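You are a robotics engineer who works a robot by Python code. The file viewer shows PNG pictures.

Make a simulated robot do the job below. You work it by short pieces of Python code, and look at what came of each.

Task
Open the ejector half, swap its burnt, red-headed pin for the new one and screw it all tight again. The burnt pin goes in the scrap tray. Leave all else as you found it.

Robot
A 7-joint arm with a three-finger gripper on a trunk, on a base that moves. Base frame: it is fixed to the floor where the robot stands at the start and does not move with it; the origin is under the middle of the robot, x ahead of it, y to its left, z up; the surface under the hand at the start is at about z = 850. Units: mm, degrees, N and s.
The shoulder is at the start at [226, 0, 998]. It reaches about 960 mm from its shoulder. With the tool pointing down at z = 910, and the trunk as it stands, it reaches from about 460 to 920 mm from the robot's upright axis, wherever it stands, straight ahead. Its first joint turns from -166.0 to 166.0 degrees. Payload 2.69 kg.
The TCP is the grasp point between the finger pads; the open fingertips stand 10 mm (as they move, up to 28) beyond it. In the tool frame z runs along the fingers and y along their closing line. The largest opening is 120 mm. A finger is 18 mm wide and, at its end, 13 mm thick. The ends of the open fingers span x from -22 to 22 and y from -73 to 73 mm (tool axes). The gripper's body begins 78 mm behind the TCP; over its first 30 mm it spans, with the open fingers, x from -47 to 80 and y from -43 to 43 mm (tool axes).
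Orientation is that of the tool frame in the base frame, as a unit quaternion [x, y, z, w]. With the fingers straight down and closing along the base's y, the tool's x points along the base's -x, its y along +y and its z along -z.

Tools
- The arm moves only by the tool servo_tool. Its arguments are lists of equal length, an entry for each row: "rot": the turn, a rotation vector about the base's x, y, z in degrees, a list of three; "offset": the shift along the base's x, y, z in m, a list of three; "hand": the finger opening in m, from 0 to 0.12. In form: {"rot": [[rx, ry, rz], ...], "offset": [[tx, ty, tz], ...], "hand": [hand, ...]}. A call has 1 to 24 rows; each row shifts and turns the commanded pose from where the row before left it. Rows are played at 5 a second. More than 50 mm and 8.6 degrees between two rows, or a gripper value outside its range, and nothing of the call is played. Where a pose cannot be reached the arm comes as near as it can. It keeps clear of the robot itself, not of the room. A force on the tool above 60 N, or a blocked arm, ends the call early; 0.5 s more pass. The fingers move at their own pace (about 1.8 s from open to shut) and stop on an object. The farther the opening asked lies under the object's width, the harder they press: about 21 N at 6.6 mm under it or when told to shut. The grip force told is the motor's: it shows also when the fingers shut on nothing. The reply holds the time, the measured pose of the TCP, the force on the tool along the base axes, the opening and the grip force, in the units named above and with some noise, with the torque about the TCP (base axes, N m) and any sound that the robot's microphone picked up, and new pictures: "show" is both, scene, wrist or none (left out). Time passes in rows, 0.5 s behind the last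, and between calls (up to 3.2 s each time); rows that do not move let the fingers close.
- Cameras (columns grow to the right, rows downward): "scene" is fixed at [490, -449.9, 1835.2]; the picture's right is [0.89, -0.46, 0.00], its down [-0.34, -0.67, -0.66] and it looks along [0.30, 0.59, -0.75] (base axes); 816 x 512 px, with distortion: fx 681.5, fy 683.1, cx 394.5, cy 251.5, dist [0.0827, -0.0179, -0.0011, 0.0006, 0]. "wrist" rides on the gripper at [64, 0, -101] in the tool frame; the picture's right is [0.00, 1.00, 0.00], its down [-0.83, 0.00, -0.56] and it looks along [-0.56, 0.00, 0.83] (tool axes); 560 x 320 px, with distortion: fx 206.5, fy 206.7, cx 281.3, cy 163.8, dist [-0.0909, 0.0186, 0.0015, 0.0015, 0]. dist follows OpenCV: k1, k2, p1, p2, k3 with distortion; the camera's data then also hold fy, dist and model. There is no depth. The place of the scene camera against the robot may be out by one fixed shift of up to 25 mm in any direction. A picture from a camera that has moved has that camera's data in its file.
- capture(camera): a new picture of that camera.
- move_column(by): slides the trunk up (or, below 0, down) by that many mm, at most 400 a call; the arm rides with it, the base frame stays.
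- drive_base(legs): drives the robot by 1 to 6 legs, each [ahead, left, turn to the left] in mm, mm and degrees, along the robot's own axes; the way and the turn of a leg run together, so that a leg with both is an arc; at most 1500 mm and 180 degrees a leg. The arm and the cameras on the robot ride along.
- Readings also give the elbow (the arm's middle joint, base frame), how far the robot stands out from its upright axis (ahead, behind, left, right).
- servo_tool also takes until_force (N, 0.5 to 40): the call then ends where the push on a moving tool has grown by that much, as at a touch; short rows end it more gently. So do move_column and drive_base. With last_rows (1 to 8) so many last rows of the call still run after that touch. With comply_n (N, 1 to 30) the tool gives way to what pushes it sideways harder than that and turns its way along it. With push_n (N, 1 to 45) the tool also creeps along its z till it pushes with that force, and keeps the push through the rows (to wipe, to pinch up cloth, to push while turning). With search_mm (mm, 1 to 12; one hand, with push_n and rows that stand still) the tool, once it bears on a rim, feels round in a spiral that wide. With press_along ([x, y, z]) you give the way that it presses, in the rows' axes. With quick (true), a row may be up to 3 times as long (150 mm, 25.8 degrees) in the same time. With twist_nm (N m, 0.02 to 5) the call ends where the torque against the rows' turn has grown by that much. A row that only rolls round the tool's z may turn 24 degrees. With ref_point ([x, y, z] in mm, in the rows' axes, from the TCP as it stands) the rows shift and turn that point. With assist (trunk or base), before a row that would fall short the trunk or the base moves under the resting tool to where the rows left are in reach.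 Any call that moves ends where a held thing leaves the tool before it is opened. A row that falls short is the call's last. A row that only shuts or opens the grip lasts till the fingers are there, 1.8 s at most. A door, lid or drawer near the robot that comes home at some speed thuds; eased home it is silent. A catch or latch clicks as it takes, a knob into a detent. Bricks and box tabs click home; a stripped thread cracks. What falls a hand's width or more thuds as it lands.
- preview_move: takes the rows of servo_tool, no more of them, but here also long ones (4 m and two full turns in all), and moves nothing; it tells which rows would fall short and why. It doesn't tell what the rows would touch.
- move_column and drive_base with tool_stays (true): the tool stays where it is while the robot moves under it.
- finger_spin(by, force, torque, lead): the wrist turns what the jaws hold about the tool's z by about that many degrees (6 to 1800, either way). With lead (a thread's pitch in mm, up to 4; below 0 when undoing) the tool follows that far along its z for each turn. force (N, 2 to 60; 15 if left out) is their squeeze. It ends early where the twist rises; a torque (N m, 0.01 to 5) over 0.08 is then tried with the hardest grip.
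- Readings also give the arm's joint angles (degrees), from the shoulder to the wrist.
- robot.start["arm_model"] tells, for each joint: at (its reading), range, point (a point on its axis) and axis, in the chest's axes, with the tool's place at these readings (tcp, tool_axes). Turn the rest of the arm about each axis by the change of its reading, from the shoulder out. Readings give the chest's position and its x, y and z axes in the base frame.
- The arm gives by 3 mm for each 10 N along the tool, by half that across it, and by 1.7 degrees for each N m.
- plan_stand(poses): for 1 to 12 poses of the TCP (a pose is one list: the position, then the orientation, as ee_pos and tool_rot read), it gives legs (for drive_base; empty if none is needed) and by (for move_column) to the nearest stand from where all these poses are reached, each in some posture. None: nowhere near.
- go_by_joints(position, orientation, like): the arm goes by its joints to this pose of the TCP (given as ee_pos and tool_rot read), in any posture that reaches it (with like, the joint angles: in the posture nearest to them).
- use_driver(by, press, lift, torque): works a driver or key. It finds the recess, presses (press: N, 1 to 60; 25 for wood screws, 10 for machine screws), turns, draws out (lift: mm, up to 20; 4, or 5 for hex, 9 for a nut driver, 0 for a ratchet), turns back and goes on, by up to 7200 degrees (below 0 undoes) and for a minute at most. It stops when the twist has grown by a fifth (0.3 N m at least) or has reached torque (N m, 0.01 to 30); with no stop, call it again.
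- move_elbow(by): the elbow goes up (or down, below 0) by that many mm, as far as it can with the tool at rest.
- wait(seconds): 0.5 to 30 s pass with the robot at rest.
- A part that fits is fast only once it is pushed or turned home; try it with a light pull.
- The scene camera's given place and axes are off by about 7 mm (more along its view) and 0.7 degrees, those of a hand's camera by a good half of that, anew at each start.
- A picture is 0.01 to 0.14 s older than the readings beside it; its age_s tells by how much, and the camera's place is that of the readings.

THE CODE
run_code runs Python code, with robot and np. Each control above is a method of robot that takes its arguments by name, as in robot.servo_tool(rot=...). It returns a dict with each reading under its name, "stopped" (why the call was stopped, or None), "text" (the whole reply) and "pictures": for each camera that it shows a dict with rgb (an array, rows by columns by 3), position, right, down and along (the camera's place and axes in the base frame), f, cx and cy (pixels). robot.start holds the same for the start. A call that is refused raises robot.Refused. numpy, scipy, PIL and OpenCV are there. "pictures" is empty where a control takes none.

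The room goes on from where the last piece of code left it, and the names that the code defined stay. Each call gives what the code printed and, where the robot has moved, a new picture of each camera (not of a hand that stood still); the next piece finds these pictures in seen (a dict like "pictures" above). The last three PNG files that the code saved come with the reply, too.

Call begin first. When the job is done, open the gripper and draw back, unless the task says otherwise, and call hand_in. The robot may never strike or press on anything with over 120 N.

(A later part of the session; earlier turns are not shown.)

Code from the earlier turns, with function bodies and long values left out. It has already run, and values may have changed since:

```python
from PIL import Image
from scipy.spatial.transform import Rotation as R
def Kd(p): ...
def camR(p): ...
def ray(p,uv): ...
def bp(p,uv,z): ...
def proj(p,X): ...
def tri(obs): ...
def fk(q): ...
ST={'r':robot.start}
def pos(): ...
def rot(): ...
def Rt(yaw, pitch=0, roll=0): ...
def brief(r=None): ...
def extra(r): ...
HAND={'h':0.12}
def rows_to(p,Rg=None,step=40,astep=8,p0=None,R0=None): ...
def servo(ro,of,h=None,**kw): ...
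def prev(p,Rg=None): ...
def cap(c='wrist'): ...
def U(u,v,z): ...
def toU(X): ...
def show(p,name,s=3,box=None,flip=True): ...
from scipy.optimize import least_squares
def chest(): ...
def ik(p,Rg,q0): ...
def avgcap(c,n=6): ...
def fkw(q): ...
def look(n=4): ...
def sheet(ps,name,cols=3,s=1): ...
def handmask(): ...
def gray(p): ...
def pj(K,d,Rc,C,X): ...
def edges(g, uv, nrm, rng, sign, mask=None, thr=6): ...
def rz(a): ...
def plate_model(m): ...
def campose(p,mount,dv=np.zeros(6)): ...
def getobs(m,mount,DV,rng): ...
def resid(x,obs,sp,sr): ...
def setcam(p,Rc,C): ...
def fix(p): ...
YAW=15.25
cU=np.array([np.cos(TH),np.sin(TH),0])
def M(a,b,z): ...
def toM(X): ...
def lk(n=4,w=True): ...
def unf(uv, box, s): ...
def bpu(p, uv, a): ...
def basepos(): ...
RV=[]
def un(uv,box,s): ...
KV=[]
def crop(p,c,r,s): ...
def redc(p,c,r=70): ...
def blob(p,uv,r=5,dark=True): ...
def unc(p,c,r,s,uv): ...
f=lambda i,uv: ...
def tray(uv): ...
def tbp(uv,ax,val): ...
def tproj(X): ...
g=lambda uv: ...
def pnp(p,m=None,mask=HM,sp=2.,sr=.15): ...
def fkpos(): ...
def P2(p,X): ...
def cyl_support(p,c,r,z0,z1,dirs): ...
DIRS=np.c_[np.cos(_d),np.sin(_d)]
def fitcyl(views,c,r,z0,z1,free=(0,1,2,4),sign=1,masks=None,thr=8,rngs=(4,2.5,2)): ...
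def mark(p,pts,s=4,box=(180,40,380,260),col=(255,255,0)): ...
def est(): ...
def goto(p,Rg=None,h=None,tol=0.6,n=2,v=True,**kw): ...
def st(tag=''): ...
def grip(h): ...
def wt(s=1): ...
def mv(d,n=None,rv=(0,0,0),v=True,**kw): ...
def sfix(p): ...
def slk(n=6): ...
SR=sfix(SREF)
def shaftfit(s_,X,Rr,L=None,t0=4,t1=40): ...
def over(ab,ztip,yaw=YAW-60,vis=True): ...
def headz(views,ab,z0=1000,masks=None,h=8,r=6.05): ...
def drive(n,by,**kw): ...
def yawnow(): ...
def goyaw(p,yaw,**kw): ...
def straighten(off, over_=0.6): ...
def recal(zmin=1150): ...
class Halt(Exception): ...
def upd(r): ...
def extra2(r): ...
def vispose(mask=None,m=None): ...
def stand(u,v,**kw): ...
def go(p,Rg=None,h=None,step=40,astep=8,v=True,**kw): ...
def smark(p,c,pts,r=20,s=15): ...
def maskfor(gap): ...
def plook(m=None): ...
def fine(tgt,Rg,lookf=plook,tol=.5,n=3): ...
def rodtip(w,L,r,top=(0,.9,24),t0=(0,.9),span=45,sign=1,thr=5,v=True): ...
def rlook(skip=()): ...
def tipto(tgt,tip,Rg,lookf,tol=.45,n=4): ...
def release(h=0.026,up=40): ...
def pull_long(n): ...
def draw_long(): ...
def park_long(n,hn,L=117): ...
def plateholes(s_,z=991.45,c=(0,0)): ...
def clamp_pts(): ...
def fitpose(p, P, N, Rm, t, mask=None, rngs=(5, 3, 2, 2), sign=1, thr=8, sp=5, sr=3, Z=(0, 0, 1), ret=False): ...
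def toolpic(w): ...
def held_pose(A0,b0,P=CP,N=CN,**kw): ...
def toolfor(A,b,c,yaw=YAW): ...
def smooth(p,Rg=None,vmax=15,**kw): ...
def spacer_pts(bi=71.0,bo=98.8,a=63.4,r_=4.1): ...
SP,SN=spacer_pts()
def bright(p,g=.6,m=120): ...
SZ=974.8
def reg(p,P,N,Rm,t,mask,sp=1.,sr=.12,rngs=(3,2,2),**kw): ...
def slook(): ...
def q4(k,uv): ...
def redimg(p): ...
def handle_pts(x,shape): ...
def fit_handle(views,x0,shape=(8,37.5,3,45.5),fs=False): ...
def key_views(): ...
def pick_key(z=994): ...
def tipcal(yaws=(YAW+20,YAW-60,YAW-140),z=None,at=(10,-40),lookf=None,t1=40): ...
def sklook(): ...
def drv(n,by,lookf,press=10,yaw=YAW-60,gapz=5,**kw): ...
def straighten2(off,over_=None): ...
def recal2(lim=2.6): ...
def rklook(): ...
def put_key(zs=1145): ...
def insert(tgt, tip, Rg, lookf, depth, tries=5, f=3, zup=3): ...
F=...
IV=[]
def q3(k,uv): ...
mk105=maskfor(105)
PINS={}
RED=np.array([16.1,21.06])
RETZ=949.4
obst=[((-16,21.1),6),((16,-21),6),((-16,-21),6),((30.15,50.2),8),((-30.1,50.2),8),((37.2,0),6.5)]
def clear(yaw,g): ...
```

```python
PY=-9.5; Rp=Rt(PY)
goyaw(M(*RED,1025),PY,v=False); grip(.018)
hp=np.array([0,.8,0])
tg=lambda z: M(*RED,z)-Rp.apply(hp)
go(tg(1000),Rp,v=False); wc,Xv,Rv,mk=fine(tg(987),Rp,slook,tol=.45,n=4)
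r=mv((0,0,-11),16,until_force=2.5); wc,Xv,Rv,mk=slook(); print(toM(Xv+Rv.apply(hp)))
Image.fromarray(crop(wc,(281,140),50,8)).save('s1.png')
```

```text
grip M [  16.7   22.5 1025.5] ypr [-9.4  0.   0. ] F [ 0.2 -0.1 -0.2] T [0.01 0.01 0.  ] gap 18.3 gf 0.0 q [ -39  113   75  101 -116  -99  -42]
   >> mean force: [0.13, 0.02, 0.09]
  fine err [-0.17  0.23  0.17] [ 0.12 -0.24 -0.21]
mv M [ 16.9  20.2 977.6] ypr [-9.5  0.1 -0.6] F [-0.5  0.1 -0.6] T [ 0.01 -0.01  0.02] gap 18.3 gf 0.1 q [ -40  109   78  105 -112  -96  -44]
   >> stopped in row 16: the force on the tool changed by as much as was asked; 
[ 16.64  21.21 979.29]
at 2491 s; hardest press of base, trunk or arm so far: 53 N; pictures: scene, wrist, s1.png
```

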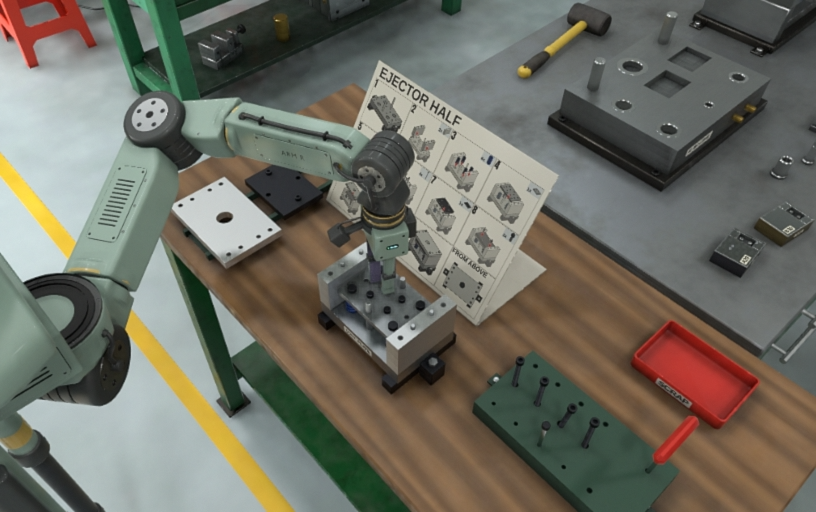

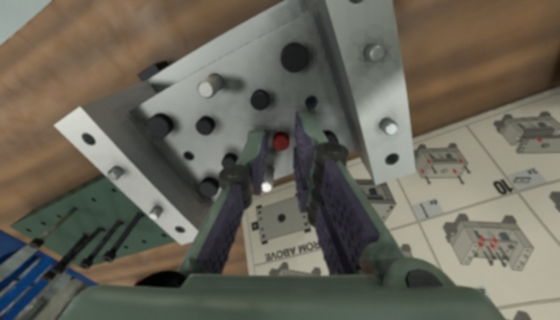

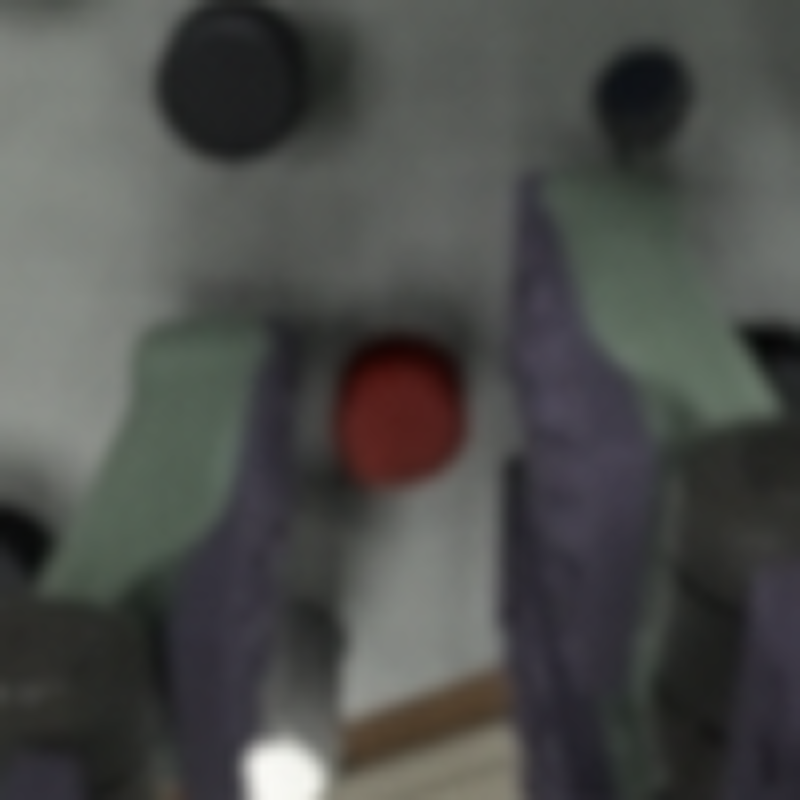

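```python
mv((-.3,0,-1.3),2); wt(.5); grip(0.0); wc,Xv,Rv,mk=slook(); print(toM(Xv)); ZG=Xv[2]
if not 8<ST['r']['finger_gap']<12.5: raise Halt()
r=mv((0,0,10),12,until_force=6); wt(.5); w=lk()
Image.fromarray(np.hstack([crop(wc,(281,140),40,8),crop(w,(281,140),40,8)])).save('s1.png')
```

```text
mv M [ 16.2  20.2 978.3] ypr [-9.5  0.1 -0.6] F [ 0.6 -0.2  0.2] T [-0.01 -0.02  0.  ] gap 18.3 gf 0.1 q [ -40  109   78  105 -112  -96  -44]
wait M [ 16.2  20.2 978.3] ypr [-9.5  0.1 -0.6] F [-0.2 -0.1  0.7] T [ 0.01 -0.    0.01] gap 18.3 gf 0.0 q [ -40  109   78  105 -112  -96  -44]
   >> mean force: [0.0, -0.01, -0.18]
grip M [ 16.1  20.2 978.2] ypr [-9.5  0.2 -0.6] F [-1.  -0.  -0.3] T [-0.03  0.04  0.  ] gap 10.2 gf 20.8 q [ -40  109   78  105 -112  -96  -44]
   >> mean force: [-0.98, -0.13, -0.41]
[ 16.15  20.43 977.98]
mv M [ 16.5  20.5 986.5] ypr [-9.5  0.1 -0.6] F [0.2 1.  0.3] T [-0.03 -0.    0.05] gap 10.2 gf 21.4 q [ -40  109   77  105 -112  -97  -44]
wait M [ 16.7  20.6 986.5] ypr [-9.5  0.1 -0.6] F [-0.1 -0.9 -0.5] T [ 0.01 -0.    0.02] gap 10.2 gf 21.1 q [ -40  109   77  105 -112  -97  -44]
   >> mean force: [-0.4, 0.21, 0.0]
at 2497 s; hardest press of base, trunk or arm so far: 53 N; pictures: scene, wrist, s1.png
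```

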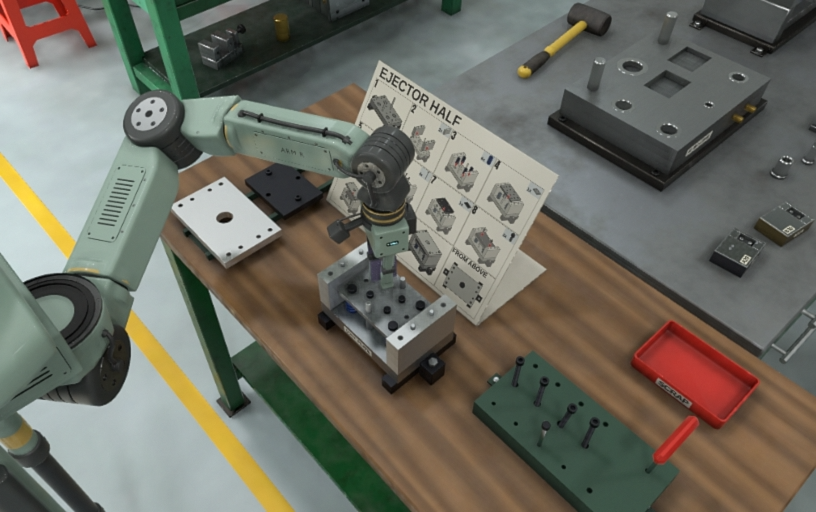

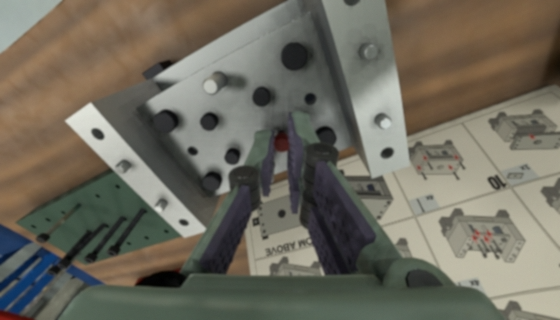

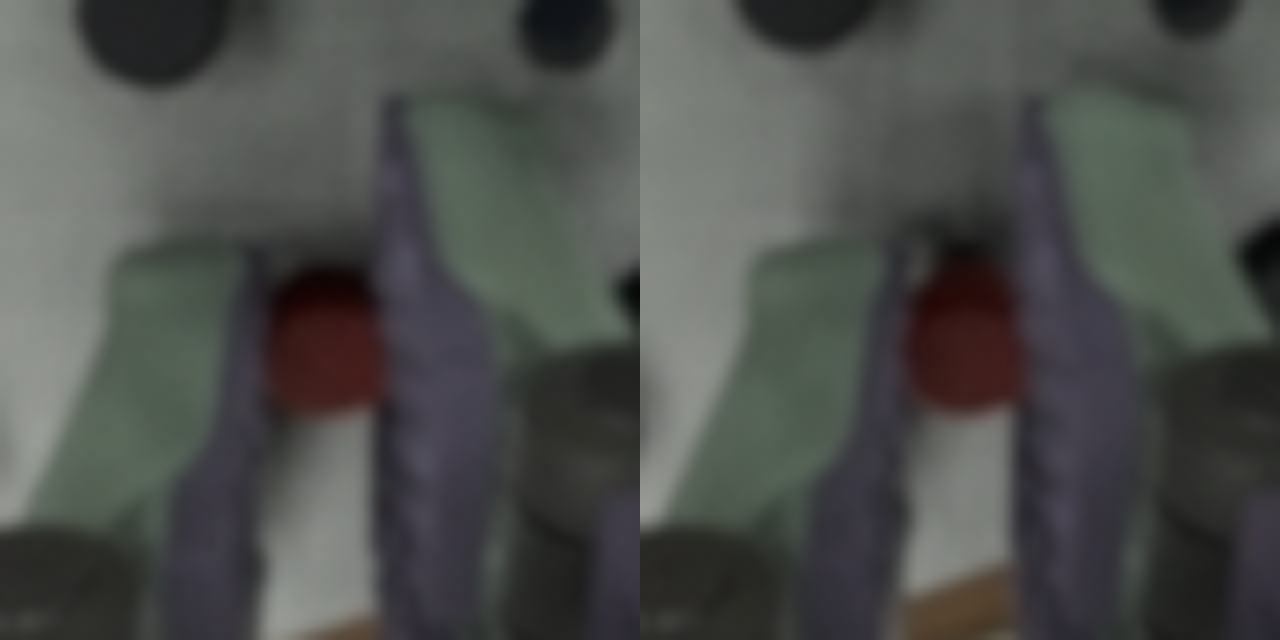

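```python
for i in range(2):
    r=mv((0,0,46),23,until_force=6)
    if r['stopped']: raise Halt()
wt(.5); s_=slk(); w4,Xv,Rv,mk=slook(); print(toM(Xv))
c=P2(s_,M(*RED,990))[0]
sheet([smark(s_,c,P2(s_,[M(*RED,RETZ+t) for t in range(0,120,10)]),40,9),mark(w4,tproj([[0,.8,t] for t in range(20,130,10)]),6,(220,70,340,190))],'s1.png',2)
```

```text
mv M [  15.1   20.4 1033.3] ypr [-9.5  0.1 -0.5] F [ 0.1 -0.3 -0.6] T [ 0.02 -0.01 -0.02] gap 10.1 gf 20.8 q [ -39  112   73  100 -116 -101  -42]
mv M [  15.6   22.5 1078.8] ypr [-9.5  0.1 -0.6] F [-0.3 -0.3 -0.8] T [-0.05  0.01  0.02] gap 10.1 gf 20.7 q [ -38  116   70   95 -119 -105  -41]
wait M [  15.7   22.4 1078.7] ypr [-9.5  0.1 -0.6] F [ 0.1 -0.  -1. ] T [-0.04 -0.01  0.  ] gap 10.1 gf 20.5 q [ -38  116   70   95 -119 -105  -41]
   >> mean force: [-0.09, 0.28, -0.43]
[  16.6    21.46 1079.7 ]
at 2508 s; hardest press of base, trunk or arm so far: 53 N; pictures: scene, wrist, s1.png
```

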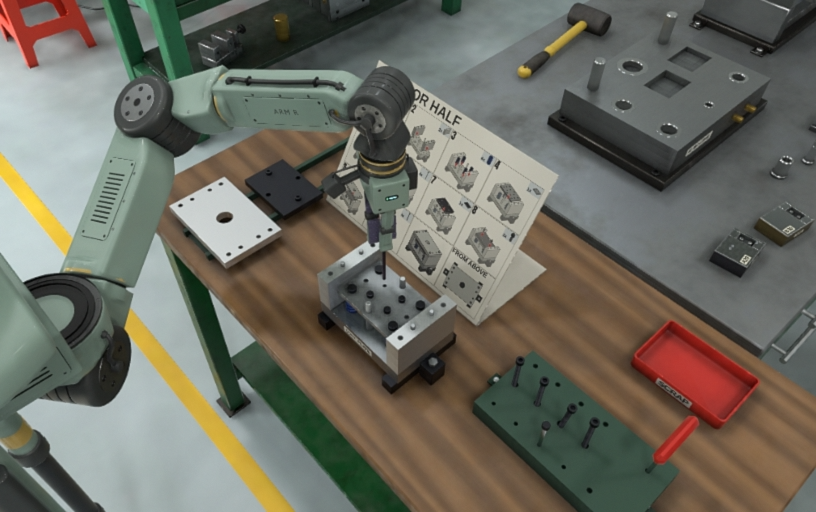

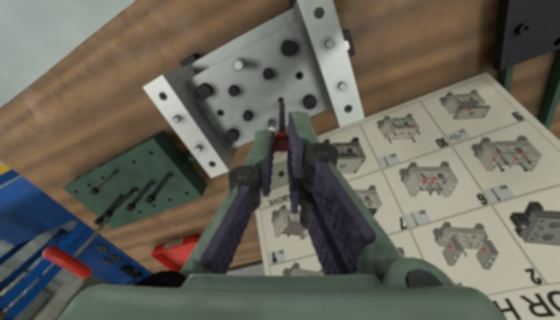

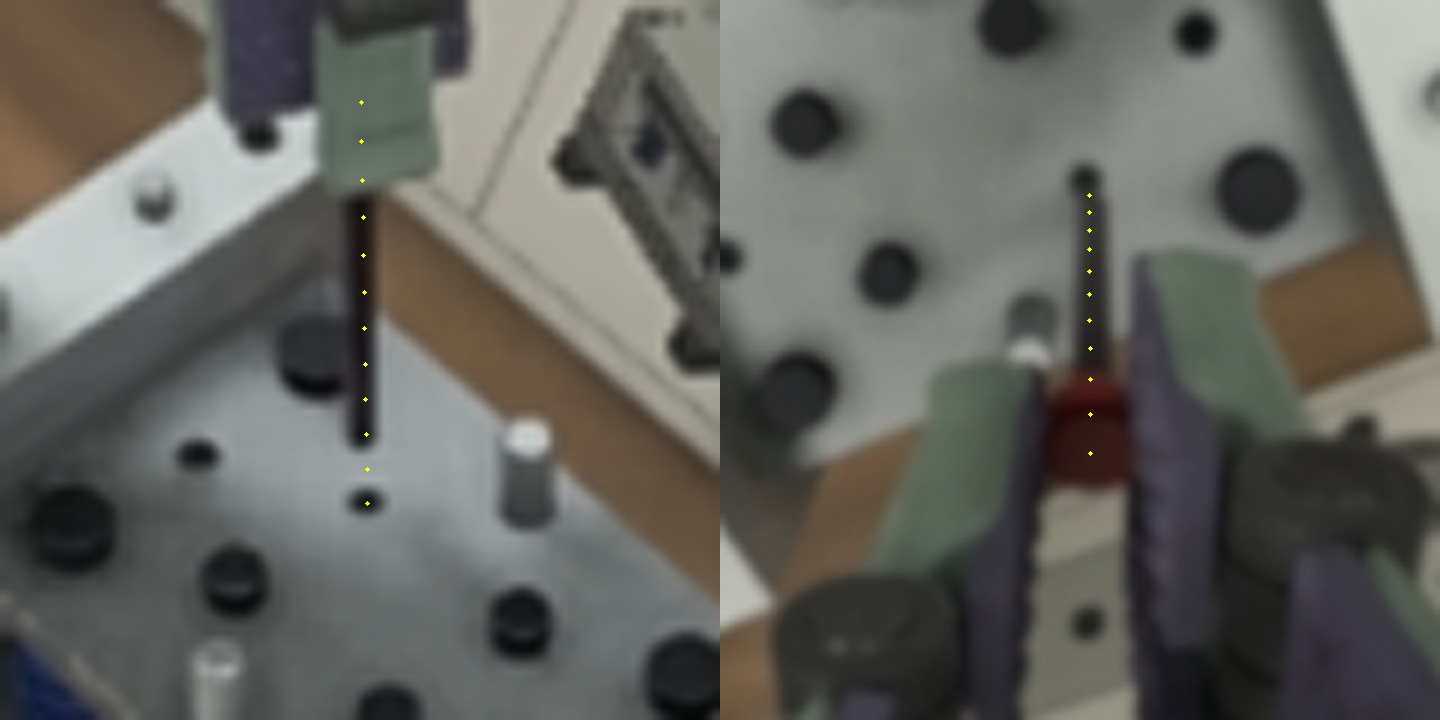

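```python
mv((0,0,45),3)
for n,o in [('nearL',[(KV[2],(406,26)),(KV[1],(350,179)),(KV[0],(345,203)),(SR,(634,356))]),('nearR',[(KV[2],(378,137)),(KV[1],(262,179)),(KV[0],(265,203)),(SR,(722,421))]),('farL',[(KV[2],(493,28)),(KV[1],(341,221)),(KV[0],(338,240)),(SR,(671,321))]),('farR',[(KV[1],(265,221)),(KV[0],(267,240)),(SR,(759,381))])]:
    X,e=tri(o); print(n,toM(X),np.abs(e).max())
go(M(60,-100,1125),Rt(YAW))
stand(240,-330)
# tool tilted so that the fingers point down and to the right, camera on the upper side
def Rtray(t): return R.from_rotvec(-cU*np.radians(t))*Rt(YAW+90)
def Rtray2(t): return R.from_rotvec(-cU*np.radians(t))*Rt(YAW)
for f_ in (Rtray,Rtray2):
    Rg=f_(55); print(toU(Rg.apply([0,0,1])),toU(Rg.apply([1,0,0])))
    tipw=M(305,-440,860); q,e=ik(tipw-Rg.apply([0,0,110.5]),Rg,np.array(ST['r']['joint angles'])); print(toM(tipw-Rg.apply([0,0,110.5])),q,e,[toM(x) for x in fkw(q)[2][3:6]])
```

```text
mv M [  15.8   21.3 1125.4] ypr [-9.5  0.1 -0.5] F [ 0.1 -0.5 -0.1] T [ 0.   -0.03  0.02] gap 10.1 gf 20.5 q [ -36  119   68   89 -121 -109  -39]
nearL [ 255.96 -319.92  876.6 ] 1.9
nearR [ 261.72 -474.54  869.87] 2.3
farL [ 363.38 -317.53  879.48] 1.6
farR [ 368.27 -474.34  875.27] 0.5
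go M [  59.5  -98.7 1122.2] ypr [15.2 -0.3  0.2] F [-0.9 -0.1  0.4] T [-0.03 -0.    0.  ] gap 10.1 gf 20.6 q [ -13  120   80   69 -116 -109  -63]
base [ 241. -330.] M [ 148.8 -525.6 1122.5] ypr [14.7 -0.2  0.1] F [-0.4  0.6 -1.1] T [-0.04 -0.02 -0.01] gap 10.1 gf 21.0 q [ -13  120   79   69 -116 -109  -63]
[-0.   -0.82 -0.57] [ 0.   -0.57  0.82]
[ 305.   -349.48  923.38] [ -41.07   86.87   81.46   62.58 -135.1   -76.87 -107.31] 8.703306401812249e-05 [array([ -42.44,  -62.43, 1024.  ]), array([  77.46,  -70.4 , 1032.17]), array([ 305.07, -156.66, 1058.34])]
[-0.   -0.82 -0.57] [-1.  0.  0.]
[ 305.   -349.48  923.38] [ -38.72   78.61   66.97   62.58 -120.02  -83.68  -22.61] 5.7672670735383094e-05 [array([-38.74, -75.37, 980.87]), array([ 80.46, -80.9 , 997.2 ]), array([ 305.07, -156.66, 1058.34])]
at 2514 s; hardest press of base, trunk or arm so far: 53 N; pictures: scene, wrist
```

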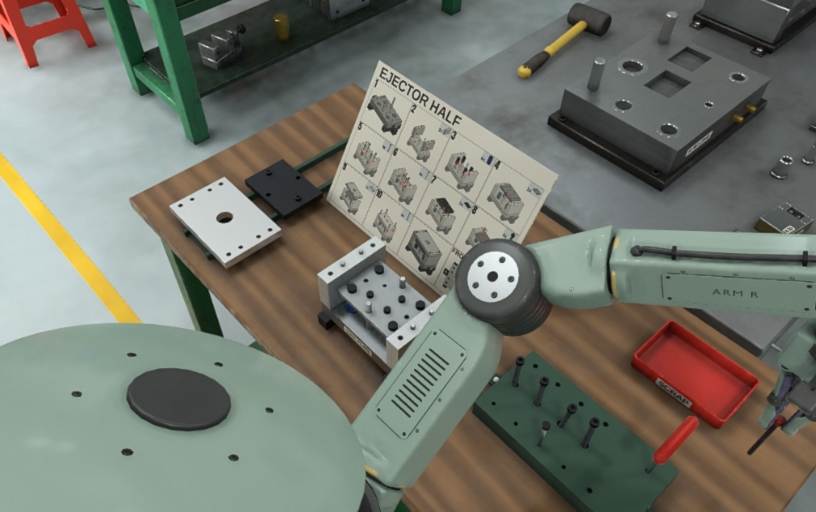

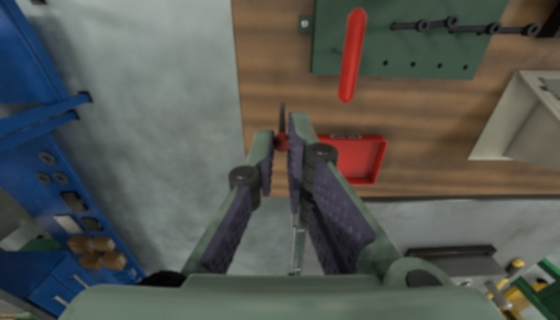

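```python
go(M(215,-526,1125),Rt(YAW),v=False); go(M(215,-330,1125),Rt(YAW))
stand(272,-440)
def Rtr(t): return R.from_rotvec(cU*np.radians(t))*Rt(YAW-90)
Rg=Rtr(48); print(toU(Rg.apply([0,0,1])),toU(Rg.apply([1,0,0])))
tipw=M(312,-352,858); tp=tipw-Rg.apply([0,0,110.5]); q,e=ik(tp,Rg,np.array(ST['r']['joint angles'])); print(toM(tp),q,e,[toM(x) for x in fkw(q)[2][3:6]])
goyaw(M(290,-420,1060),YAW-90); w=lk()
Image.fromarray(mark(w,P2(w,[M(a,b,876) for a in (259,365) for b in (-319,-474)]),3,(130,0,430,270))).save('s1.png')
prev(tp+[0,0,40],Rg)
```

```text
go M [ 215.9 -332.3 1125. ] ypr [15.2  0.1  0. ] F [ 1.  -0.4  0. ] T [0.01 0.01 0.02] gap 10.1 gf 20.6 q [ -32  118   77   66 -112 -112  -42]
base [ 269. -436.] M [ 247.4 -443.2 1126.8] ypr [15.2 -0.   0.1] F [-0.9  0.2 -0.3] T [ 0.    0.01 -0.03] gap 10.1 gf 21.1 q [ -32  118   77   66 -112 -112  -42]
[-0.    0.74 -0.67] [-0.    0.67  0.74]
[ 312.   -434.12  931.94] [  -7.3   107.59  112.97   59.73  -82.71 -114.64   48.48] 0.00016307121370905085 [array([  42.43, -372.16, 1134.5 ]), array([ 145.4 , -434.52, 1130.86]), array([ 311.98, -609.05, 1089.51])]
go M [ 288.8 -418.8 1061.9] ypr [-74.7   0.2  -0.3] F [0.1 1.3 0.2] T [-0.01 -0.02  0.01] gap 10.1 gf 21.0 q [ -30  108   74   63 -100 -112   52]
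every row is in reach
at 2522 s; hardest press of base, trunk or arm so far: 53 N; pictures: scene, wrist, s1.png
```

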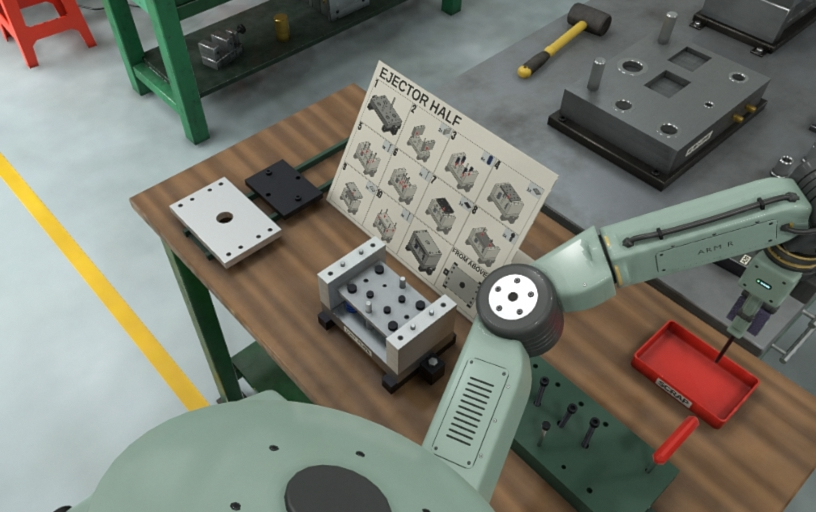

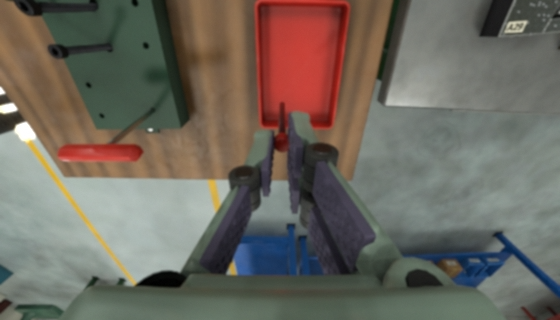

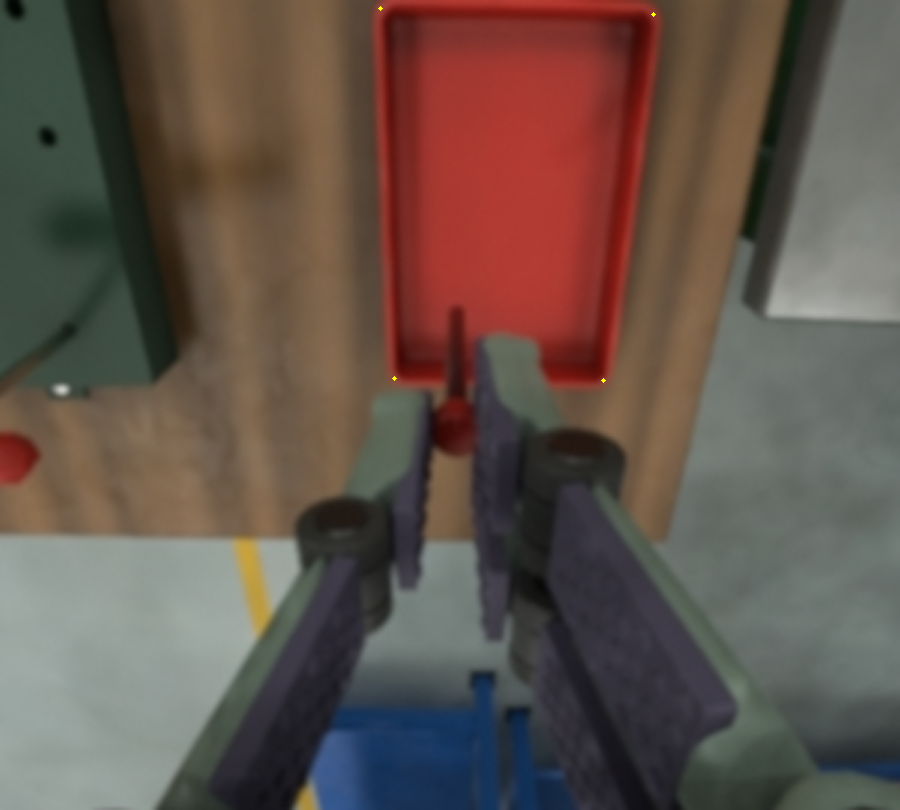

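```python
Rg=Rtr(48); tp=M(312,-348,858)-Rg.apply([0,0,110.5])
go(tp+[0,0,70],Rg,step=15,astep=4); print(toM(ST['r']['elbow']))
go(tp+[0,0,12],Rg,step=10); print(toM(ST['r']['elbow']))
r=mv((0,0,-15),15,until_force=1.6); print(toM(est()+rot().apply([0,.8,110.5])),toM(ST['r']['elbow']))
```

```text
go M [ 311.2 -430.  1001.4] ypr [-74.7  47.8  -0.1] F [-0.3  0.4  0.4] T [ 0.02  0.   -0.02] gap 10.1 gf 21.2 q [  -6  115  117   57  -89 -115   54]
[  29.79 -378.02 1177.2 ]
go M [ 313.1 -431.5  941.1] ypr [-75.2  47.9  -0.1] F [ 1.  -0.1 -0.5] T [-0.03  0.03  0.01] gap 10.1 gf 20.6 q [  -6  111  118   60  -88 -112   49]
[  37.39 -376.77 1151.7 ]
mv M [ 313.  -431.4  929. ] ypr [-74.8  48.3   0.4] F [-0.4 -0.8  1.8] T [0.08 0.02 0.05] gap 10.1 gf 21.2 q [  -6  110  119   61  -88 -111   48]
[ 314.64 -348.93  855.47] [  38.51 -377.6  1145.2 ]
at 2530 s; hardest press of base, trunk or arm so far: 53 N; pictures: scene, wrist
```

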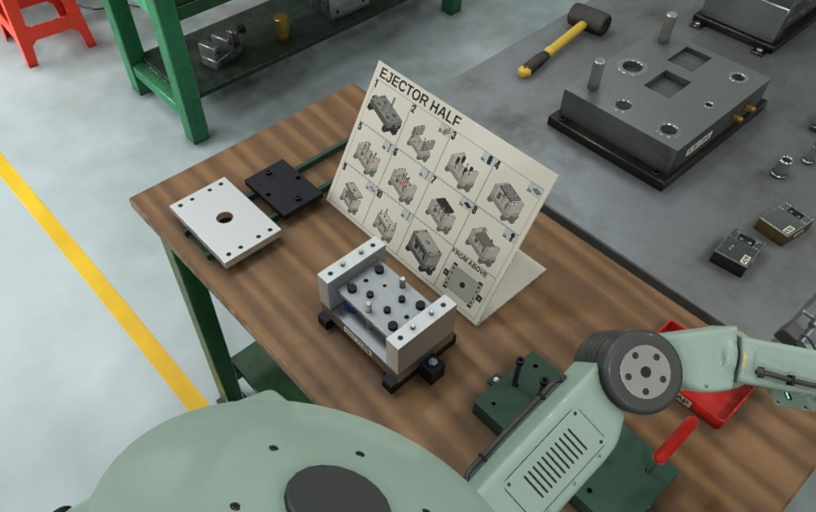

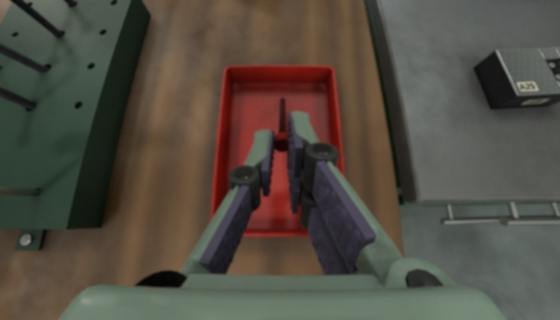

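```python
r=grip(0.03); wt(1.5); w=lk()
go(est()+[0,0,80],step=20,v=False); go(M(290,-420,1070),Rt(YAW-90),step=20,astep=5); w2=lk()
sheet([crop(w,(281,140),100,3),crop(w2,(290,80),75,4)],'s1.png',2)
```

```text
grip M [ 313.  -431.1  928.6] ypr [-75.2  47.9  -0.1] F [0.3 0.3 0.4] T [ 0.   -0.03  0.01] gap 29.9 gf 0.1 q [  -6  110  118   60  -88 -111   48]
   >> mean force: [0.19, -0.07, -0.22]
wait M [ 313.  -431.1  928.5] ypr [-75.2  47.9  -0.1] F [-0.2 -0.  -1. ] T [ 0.02  0.   -0.01] gap 29.9 gf 0.1 q [  -6  110  118   60  -88 -111   48]
   >> mean force: [0.01, -0.24, 0.02]
go M [ 289.9 -420.8 1072.2] ypr [-74.6  -0.1   0.2] F [0.1 0.5 0. ] T [-0.01 -0.01  0.01] gap 29.9 gf 0.1 q [ -31  118   89   62 -114 -104   55]
at 2537 s; hardest press of base, trunk or arm so far: 53 N; pictures: scene, wrist, s1.png
```

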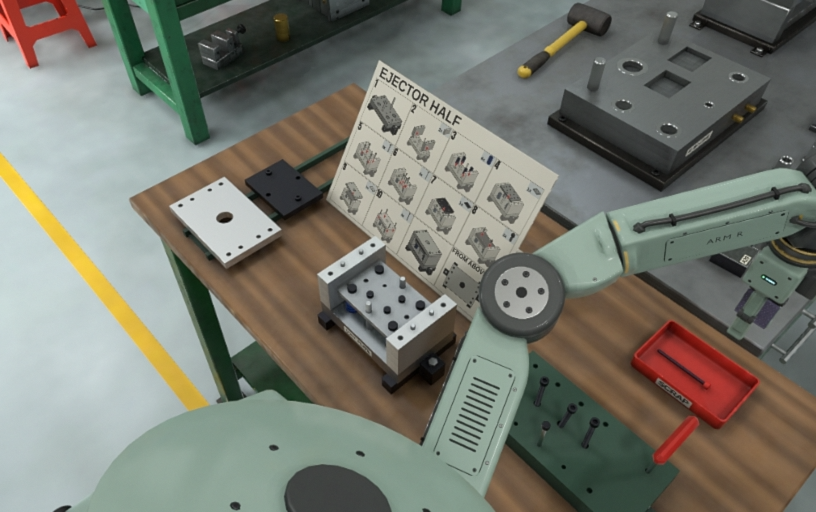

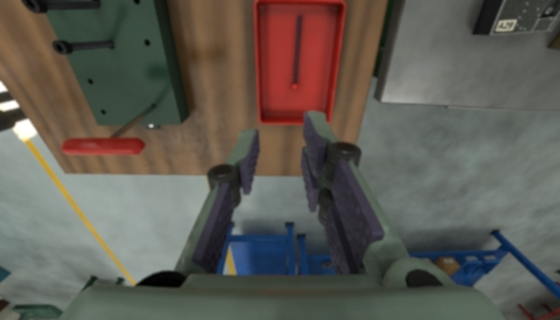

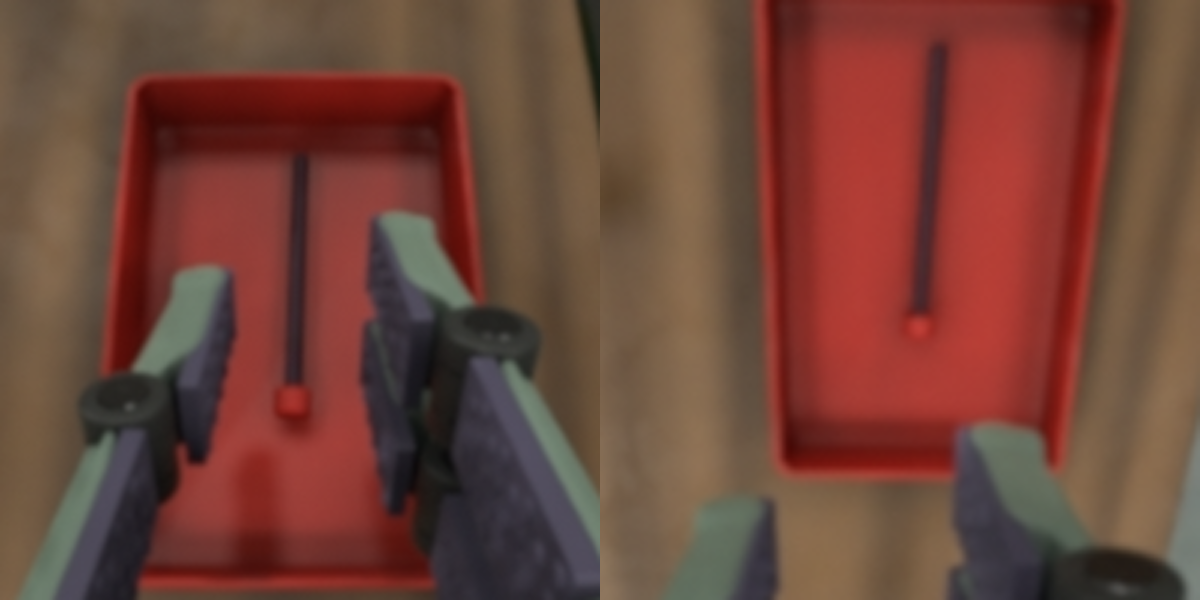

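```python
go(M(200,-380,1090),Rt(YAW-90),v=False); stand(170,-260)
NV=[]
for yaw,a,b in ((YAW-90,20,-290),(YAW-45,25,-318),(YAW,10,-318)):
    goyaw(M(a,b,1070),yaw,v=False); go(M(a,b,1025),v=False); NV.append(rlook()[0]); go(M(a,b,1060),v=False)
sheet([crop(p,P2(p,M(19.75,-317.7,940))[0],25,10) for p in NV],'s1.png',3)
```

```text
base [ 170. -264.] M [ 100.5 -204.6 1092.6] ypr [-74.5  -0.1   0.1] F [ 0.1 -0.5  0.1] T [0. 0. 0.] gap 29.9 gf 0.0 q [ -49  118   76   84 -118 -105   47]
at 2551 s; hardest press of base, trunk or arm so far: 53 N; pictures: scene, wrist, s1.png
```

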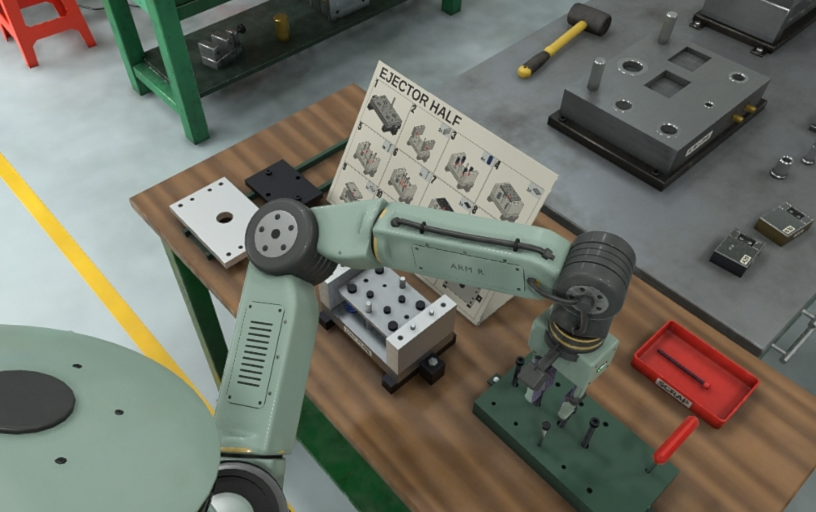

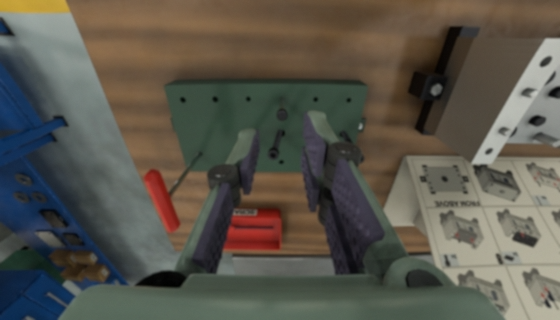

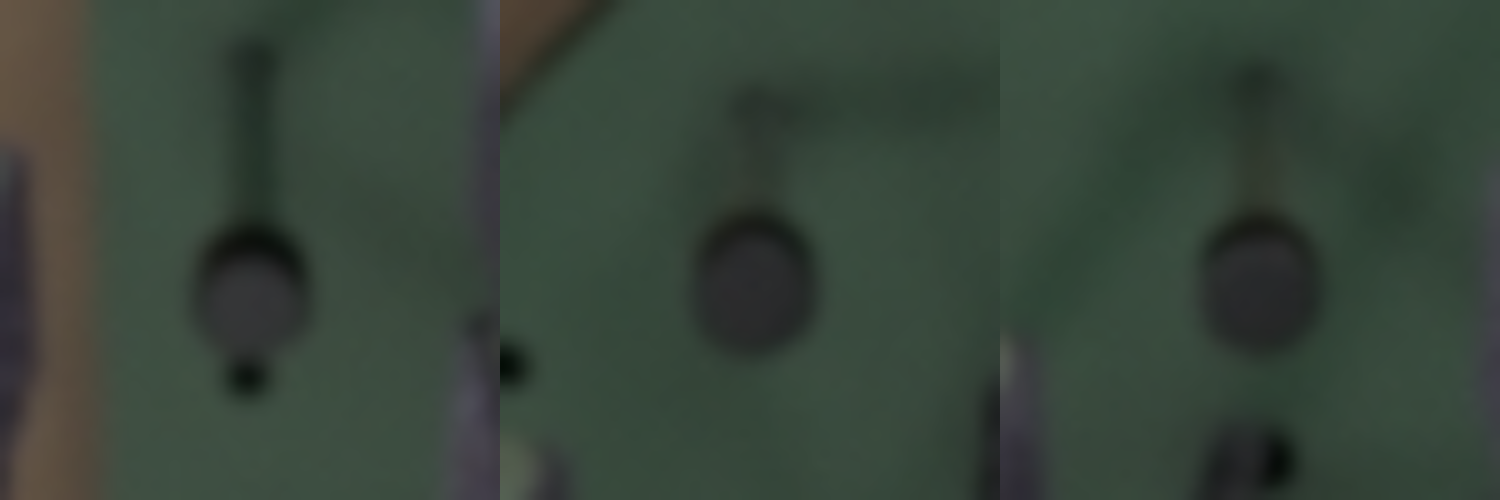

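```python
def gimg(p):
    q=dict(p); im=p['rgb'].astype(float); g_=np.clip(100+6*(im[...,1]-im[...,0]),0,255); q['rgb']=np.dstack([g_]*3); return q
def fithead(views,c,r,ztop,h,masks=None):
    x=np.array([c[0],c[1],ztop,r],float)
    for rng in (4,2.5,2):
        obs=[]
        for k,p in enumerate(views):
            s,uv=cyl_support(p,x[:2],x[3],x[2]-h,x[2],DIRS); E,ok=edges(gray(gimg(p)),uv,DIRS,rng,1,None if masks is None else masks[k],10)
            up=P2(p,M(x[0],x[1],x[2]+1))[0]-P2(p,M(x[0],x[1],x[2]))[0]; up/=np.linalg.norm(up); ok&=(DIRS@up>-.75)
            obs.append((p,DIRS[ok],np.sum(E*DIRS,1)[ok]))
        s=least_squares(lambda y:np.r_[np.concatenate([cyl_support(p,y[:2],y[3],y[2]-h,y[2],D)[0]-s for p,D,s in obs])/.3,(y[2]-ztop)/2,(y[3]-r)/.5],x,loss='cauchy'); x=s.x
    return x,np.median(np.abs(s.fun))*.3
xh,e=fithead(NV+[RV[0],RV[1],KV[0]],(19.75,-317.7),6,946,6); print(xh,e)
```

```text
[  19.62 -317.84  950.26    5.58] 0.36495042437610437
at 2551 s; hardest press of base, trunk or arm so far: 53 N; pictures: none, as the robot has not moved
```

```python
NP=np.array([19.7,-317.8]); Rg=Rt(YAW); HAND['h']=.024
go(M(*NP,1000)-Rg.apply(hp),Rg,v=False); grip(.024); fine(M(*NP,985)-Rg.apply(hp),Rg,rlook,tol=.6,n=2)
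r=mv((0,0,967.5-985),10,until_force=3); wc,Xv,Rv,mk=fine(M(*NP,967.5)-Rg.apply(hp),Rg,rlook,tol=.5,n=4); w0=wc
grip(0.0); w1,Xv,Rv,mk=rlook(); print(toM(Xv)); ZP=Xv[2]
if not 8<ST['r']['finger_gap']<12.5: raise Halt()
r=mv((0,0,40),20,until_force=5); w2=lk()
sheet([crop(bright(w,.8,160),(281,140),40,6) for w in (w0,w1,w2)],'s1.png',3)
```

```text
grip M [  20.9 -318.3  999.7] ypr [15.2  0.2  0.1] F [-0.2  1.1  0.1] T [0.03 0.01 0.01] gap 24.0 gf 0.0 q [ -44  112   76  107 -116  -96  -67]
   >> mean force: [-0.02, -0.12, 0.26]
  fine err [-0.3   0.5   0.55] [-0.03 -0.24  0.1 ]
mv M [  20.5 -317.5  968.3] ypr [15.1  0.3  0. ] F [-0.6 -0.8 -0.3] T [-0.01  0.    0.  ] gap 24.0 gf 0.0 q [ -44  110   78  110 -113  -94  -68]
  fine err [-0.28  0.06  0.07] [0.17 0.13 0.13]
grip M [  19.  -317.5  967.4] ypr [15.1 -0.1 -0.2] F [ 0.7  0.7 -0.4] T [ 0.01 -0.   -0.01] gap 9.8 gf 21.2 q [ -45  110   78  111 -113  -93  -68]
   >> mean force: [-0.52, -0.11, 0.15]
[  19.42 -318.55  967.49]
mv M [  19.2 -318.6 1007.2] ypr [15.1 -0.1 -0.2] F [-0.5 -0.2  0.4] T [0. 0. 0.] gap 9.8 gf 21.1 q [ -45  112   74  108 -116  -97  -67]
at 2567 s; hardest press of base, trunk or arm so far: 53 N; pictures: scene, wrist, s1.png
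```

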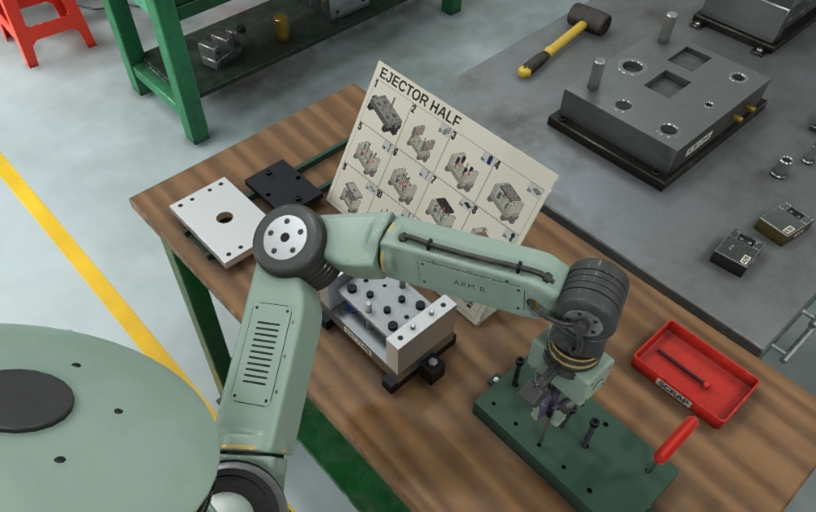

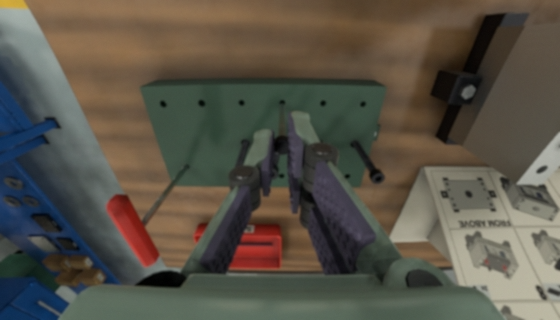

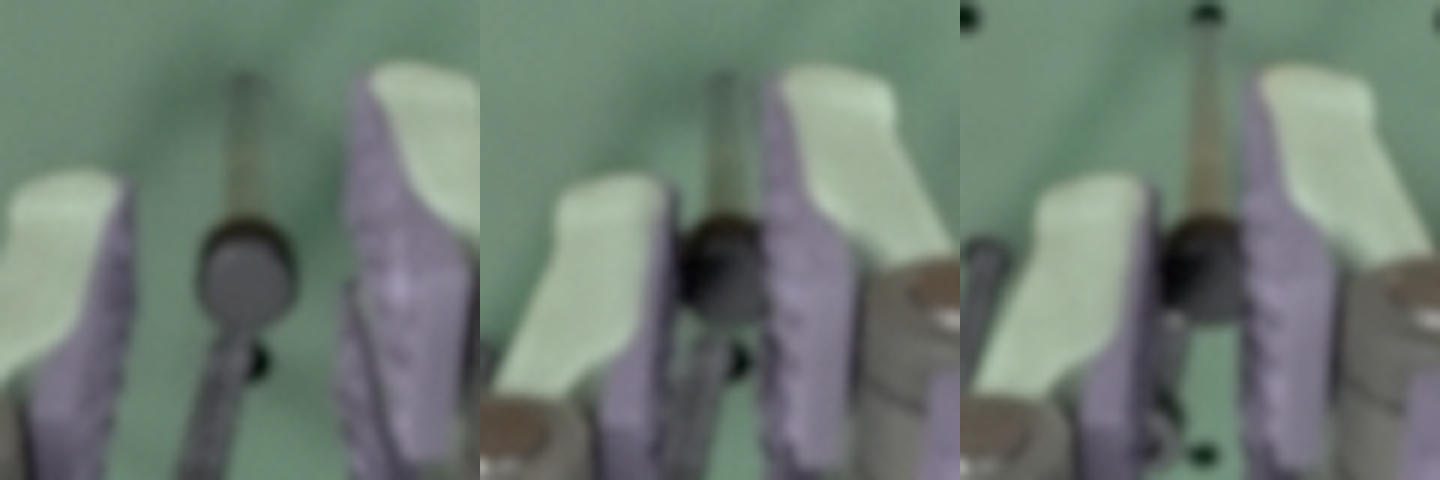

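```python
PL=109.4
go(M(19,-318,1125),Rg,step=25,v=False); go(M(10,-200,1125),Rg,v=False)
stand(150,60)
go(M(0,20,1120),Rp,v=False); go(M(2,4,1075),Rp,v=False); wa=lk(6); sa=slk()
go(M(2,4,1120),Rp,v=False); go(M(0,85,1100),Rp,v=False); wb=lk(6); sb=slk()
ta=rodtip(wa,PL,2.2,top=(0,.9,24),span=35,thr=3); tb=rodtip(wb,PL,2.2,top=(0,.9,24),span=25,thr=3)
sheet([mark(wa,tproj([ta]),8,(245,75,315,165)),mark(wb,tproj([tb]),8,(245,75,315,165))],'s1.png',2)
```

```text
base [150.  65.] M [  -7.2  128.8 1125.5] ypr [15.4 -0.1 -0.1] F [0.5 0.2 0.4] T [-0.01  0.03 -0.01] gap 9.8 gf 20.7 q [ -58  116   61   98 -122 -112  -53]
  rod tip [-0.82  1.4   2.76] n 24 7 res 0.05
  rod tip [-0.73  1.41  2.65] n 24 7 res 0.06
at 2578 s; hardest press of base, trunk or arm so far: 53 N; pictures: scene, wrist, s1.png
```

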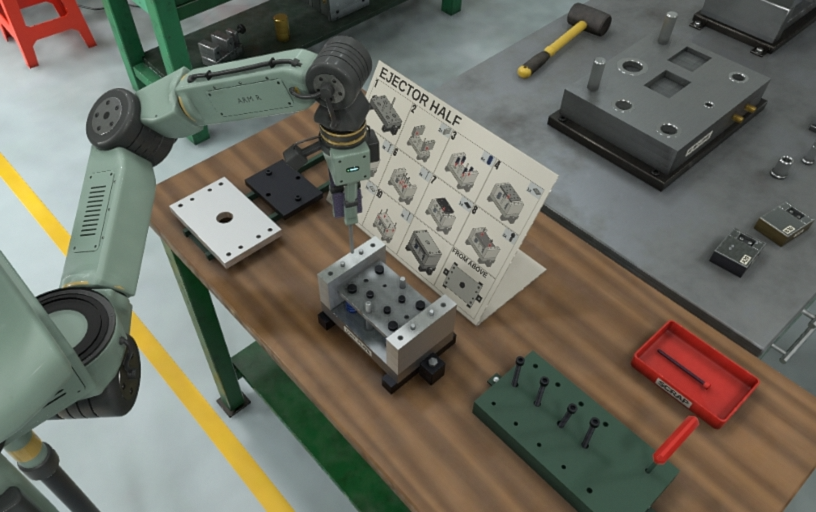

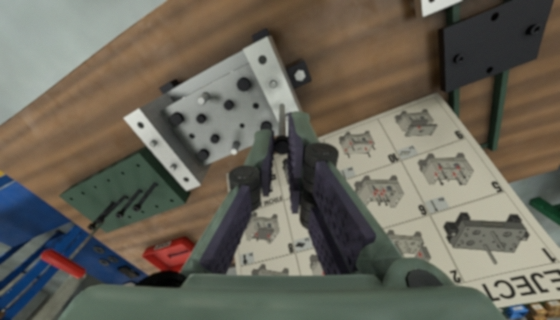

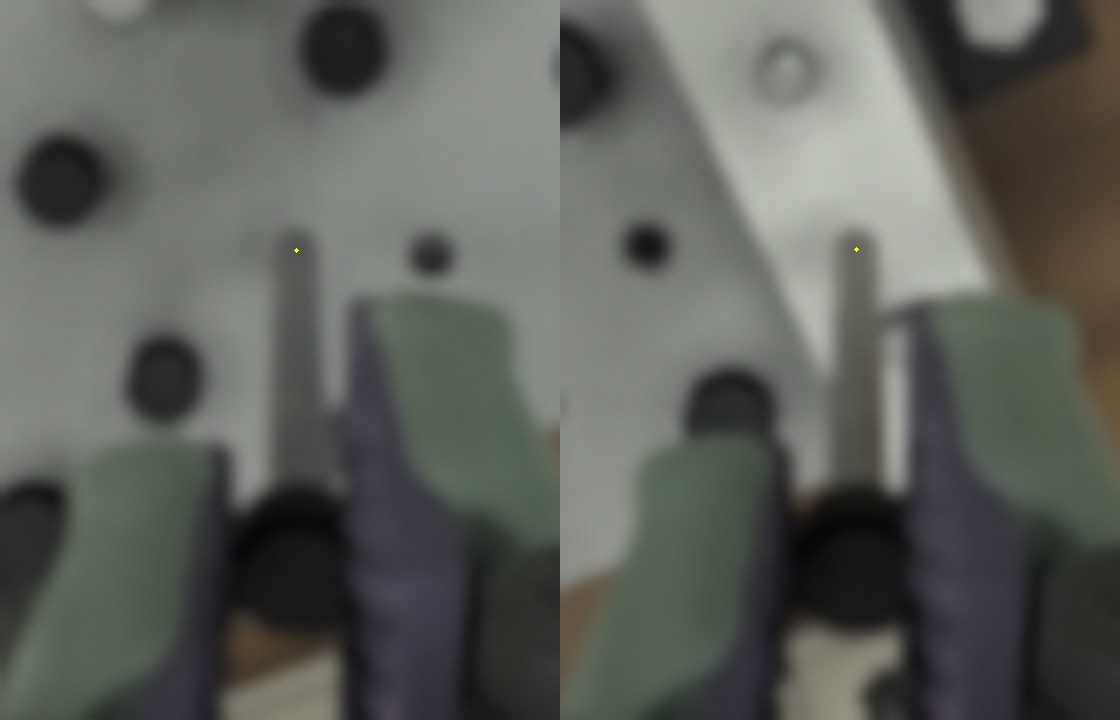

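```python
ptip=np.array([-.4,1.4,PL])
go(M(0,85,1120),Rp,v=False); go(M(*RED,1115),Rp,v=False)
wac=reg(wa,SP,SN,rz(YAW),M(0,0,SZ),maskfor(10))[0]
hb=blob(wac,P2(wac,M(*RED,RETZ))[0],6); print('hole',toM(bp(wac,hb,RETZ)),toM(bp(sa,blob(sa,P2(sa,M(*RED,RETZ))[0],4),RETZ)))
wc,Xv,Rv=tipto(M(*RED,RETZ+3),ptip,Rp,slook,tol=.35,n=6)
s_=slk(8); c=P2(s_,M(*RED,RETZ))[0]
sheet([smark(s_,c,P2(s_,[M(*RED,RETZ+t) for t in (0,3,10,20,30)]),15,20),smark(wc,P2(wc,M(*RED,RETZ))[0],P2(wc,[M(*RED,RETZ+t) for t in (0,3,10,20,30)]),15,20)],'s1.png',2)
```

```text
hole [ 16.6   20.82 949.4 ] [ 16.3  22.  949.4]
  tip err [-0.4  -0.37 -0.1 ] [ 0.01  0.03 -0.16] tries 6
at 2586 s; hardest press of base, trunk or arm so far: 53 N; pictures: scene, wrist, s1.png
```

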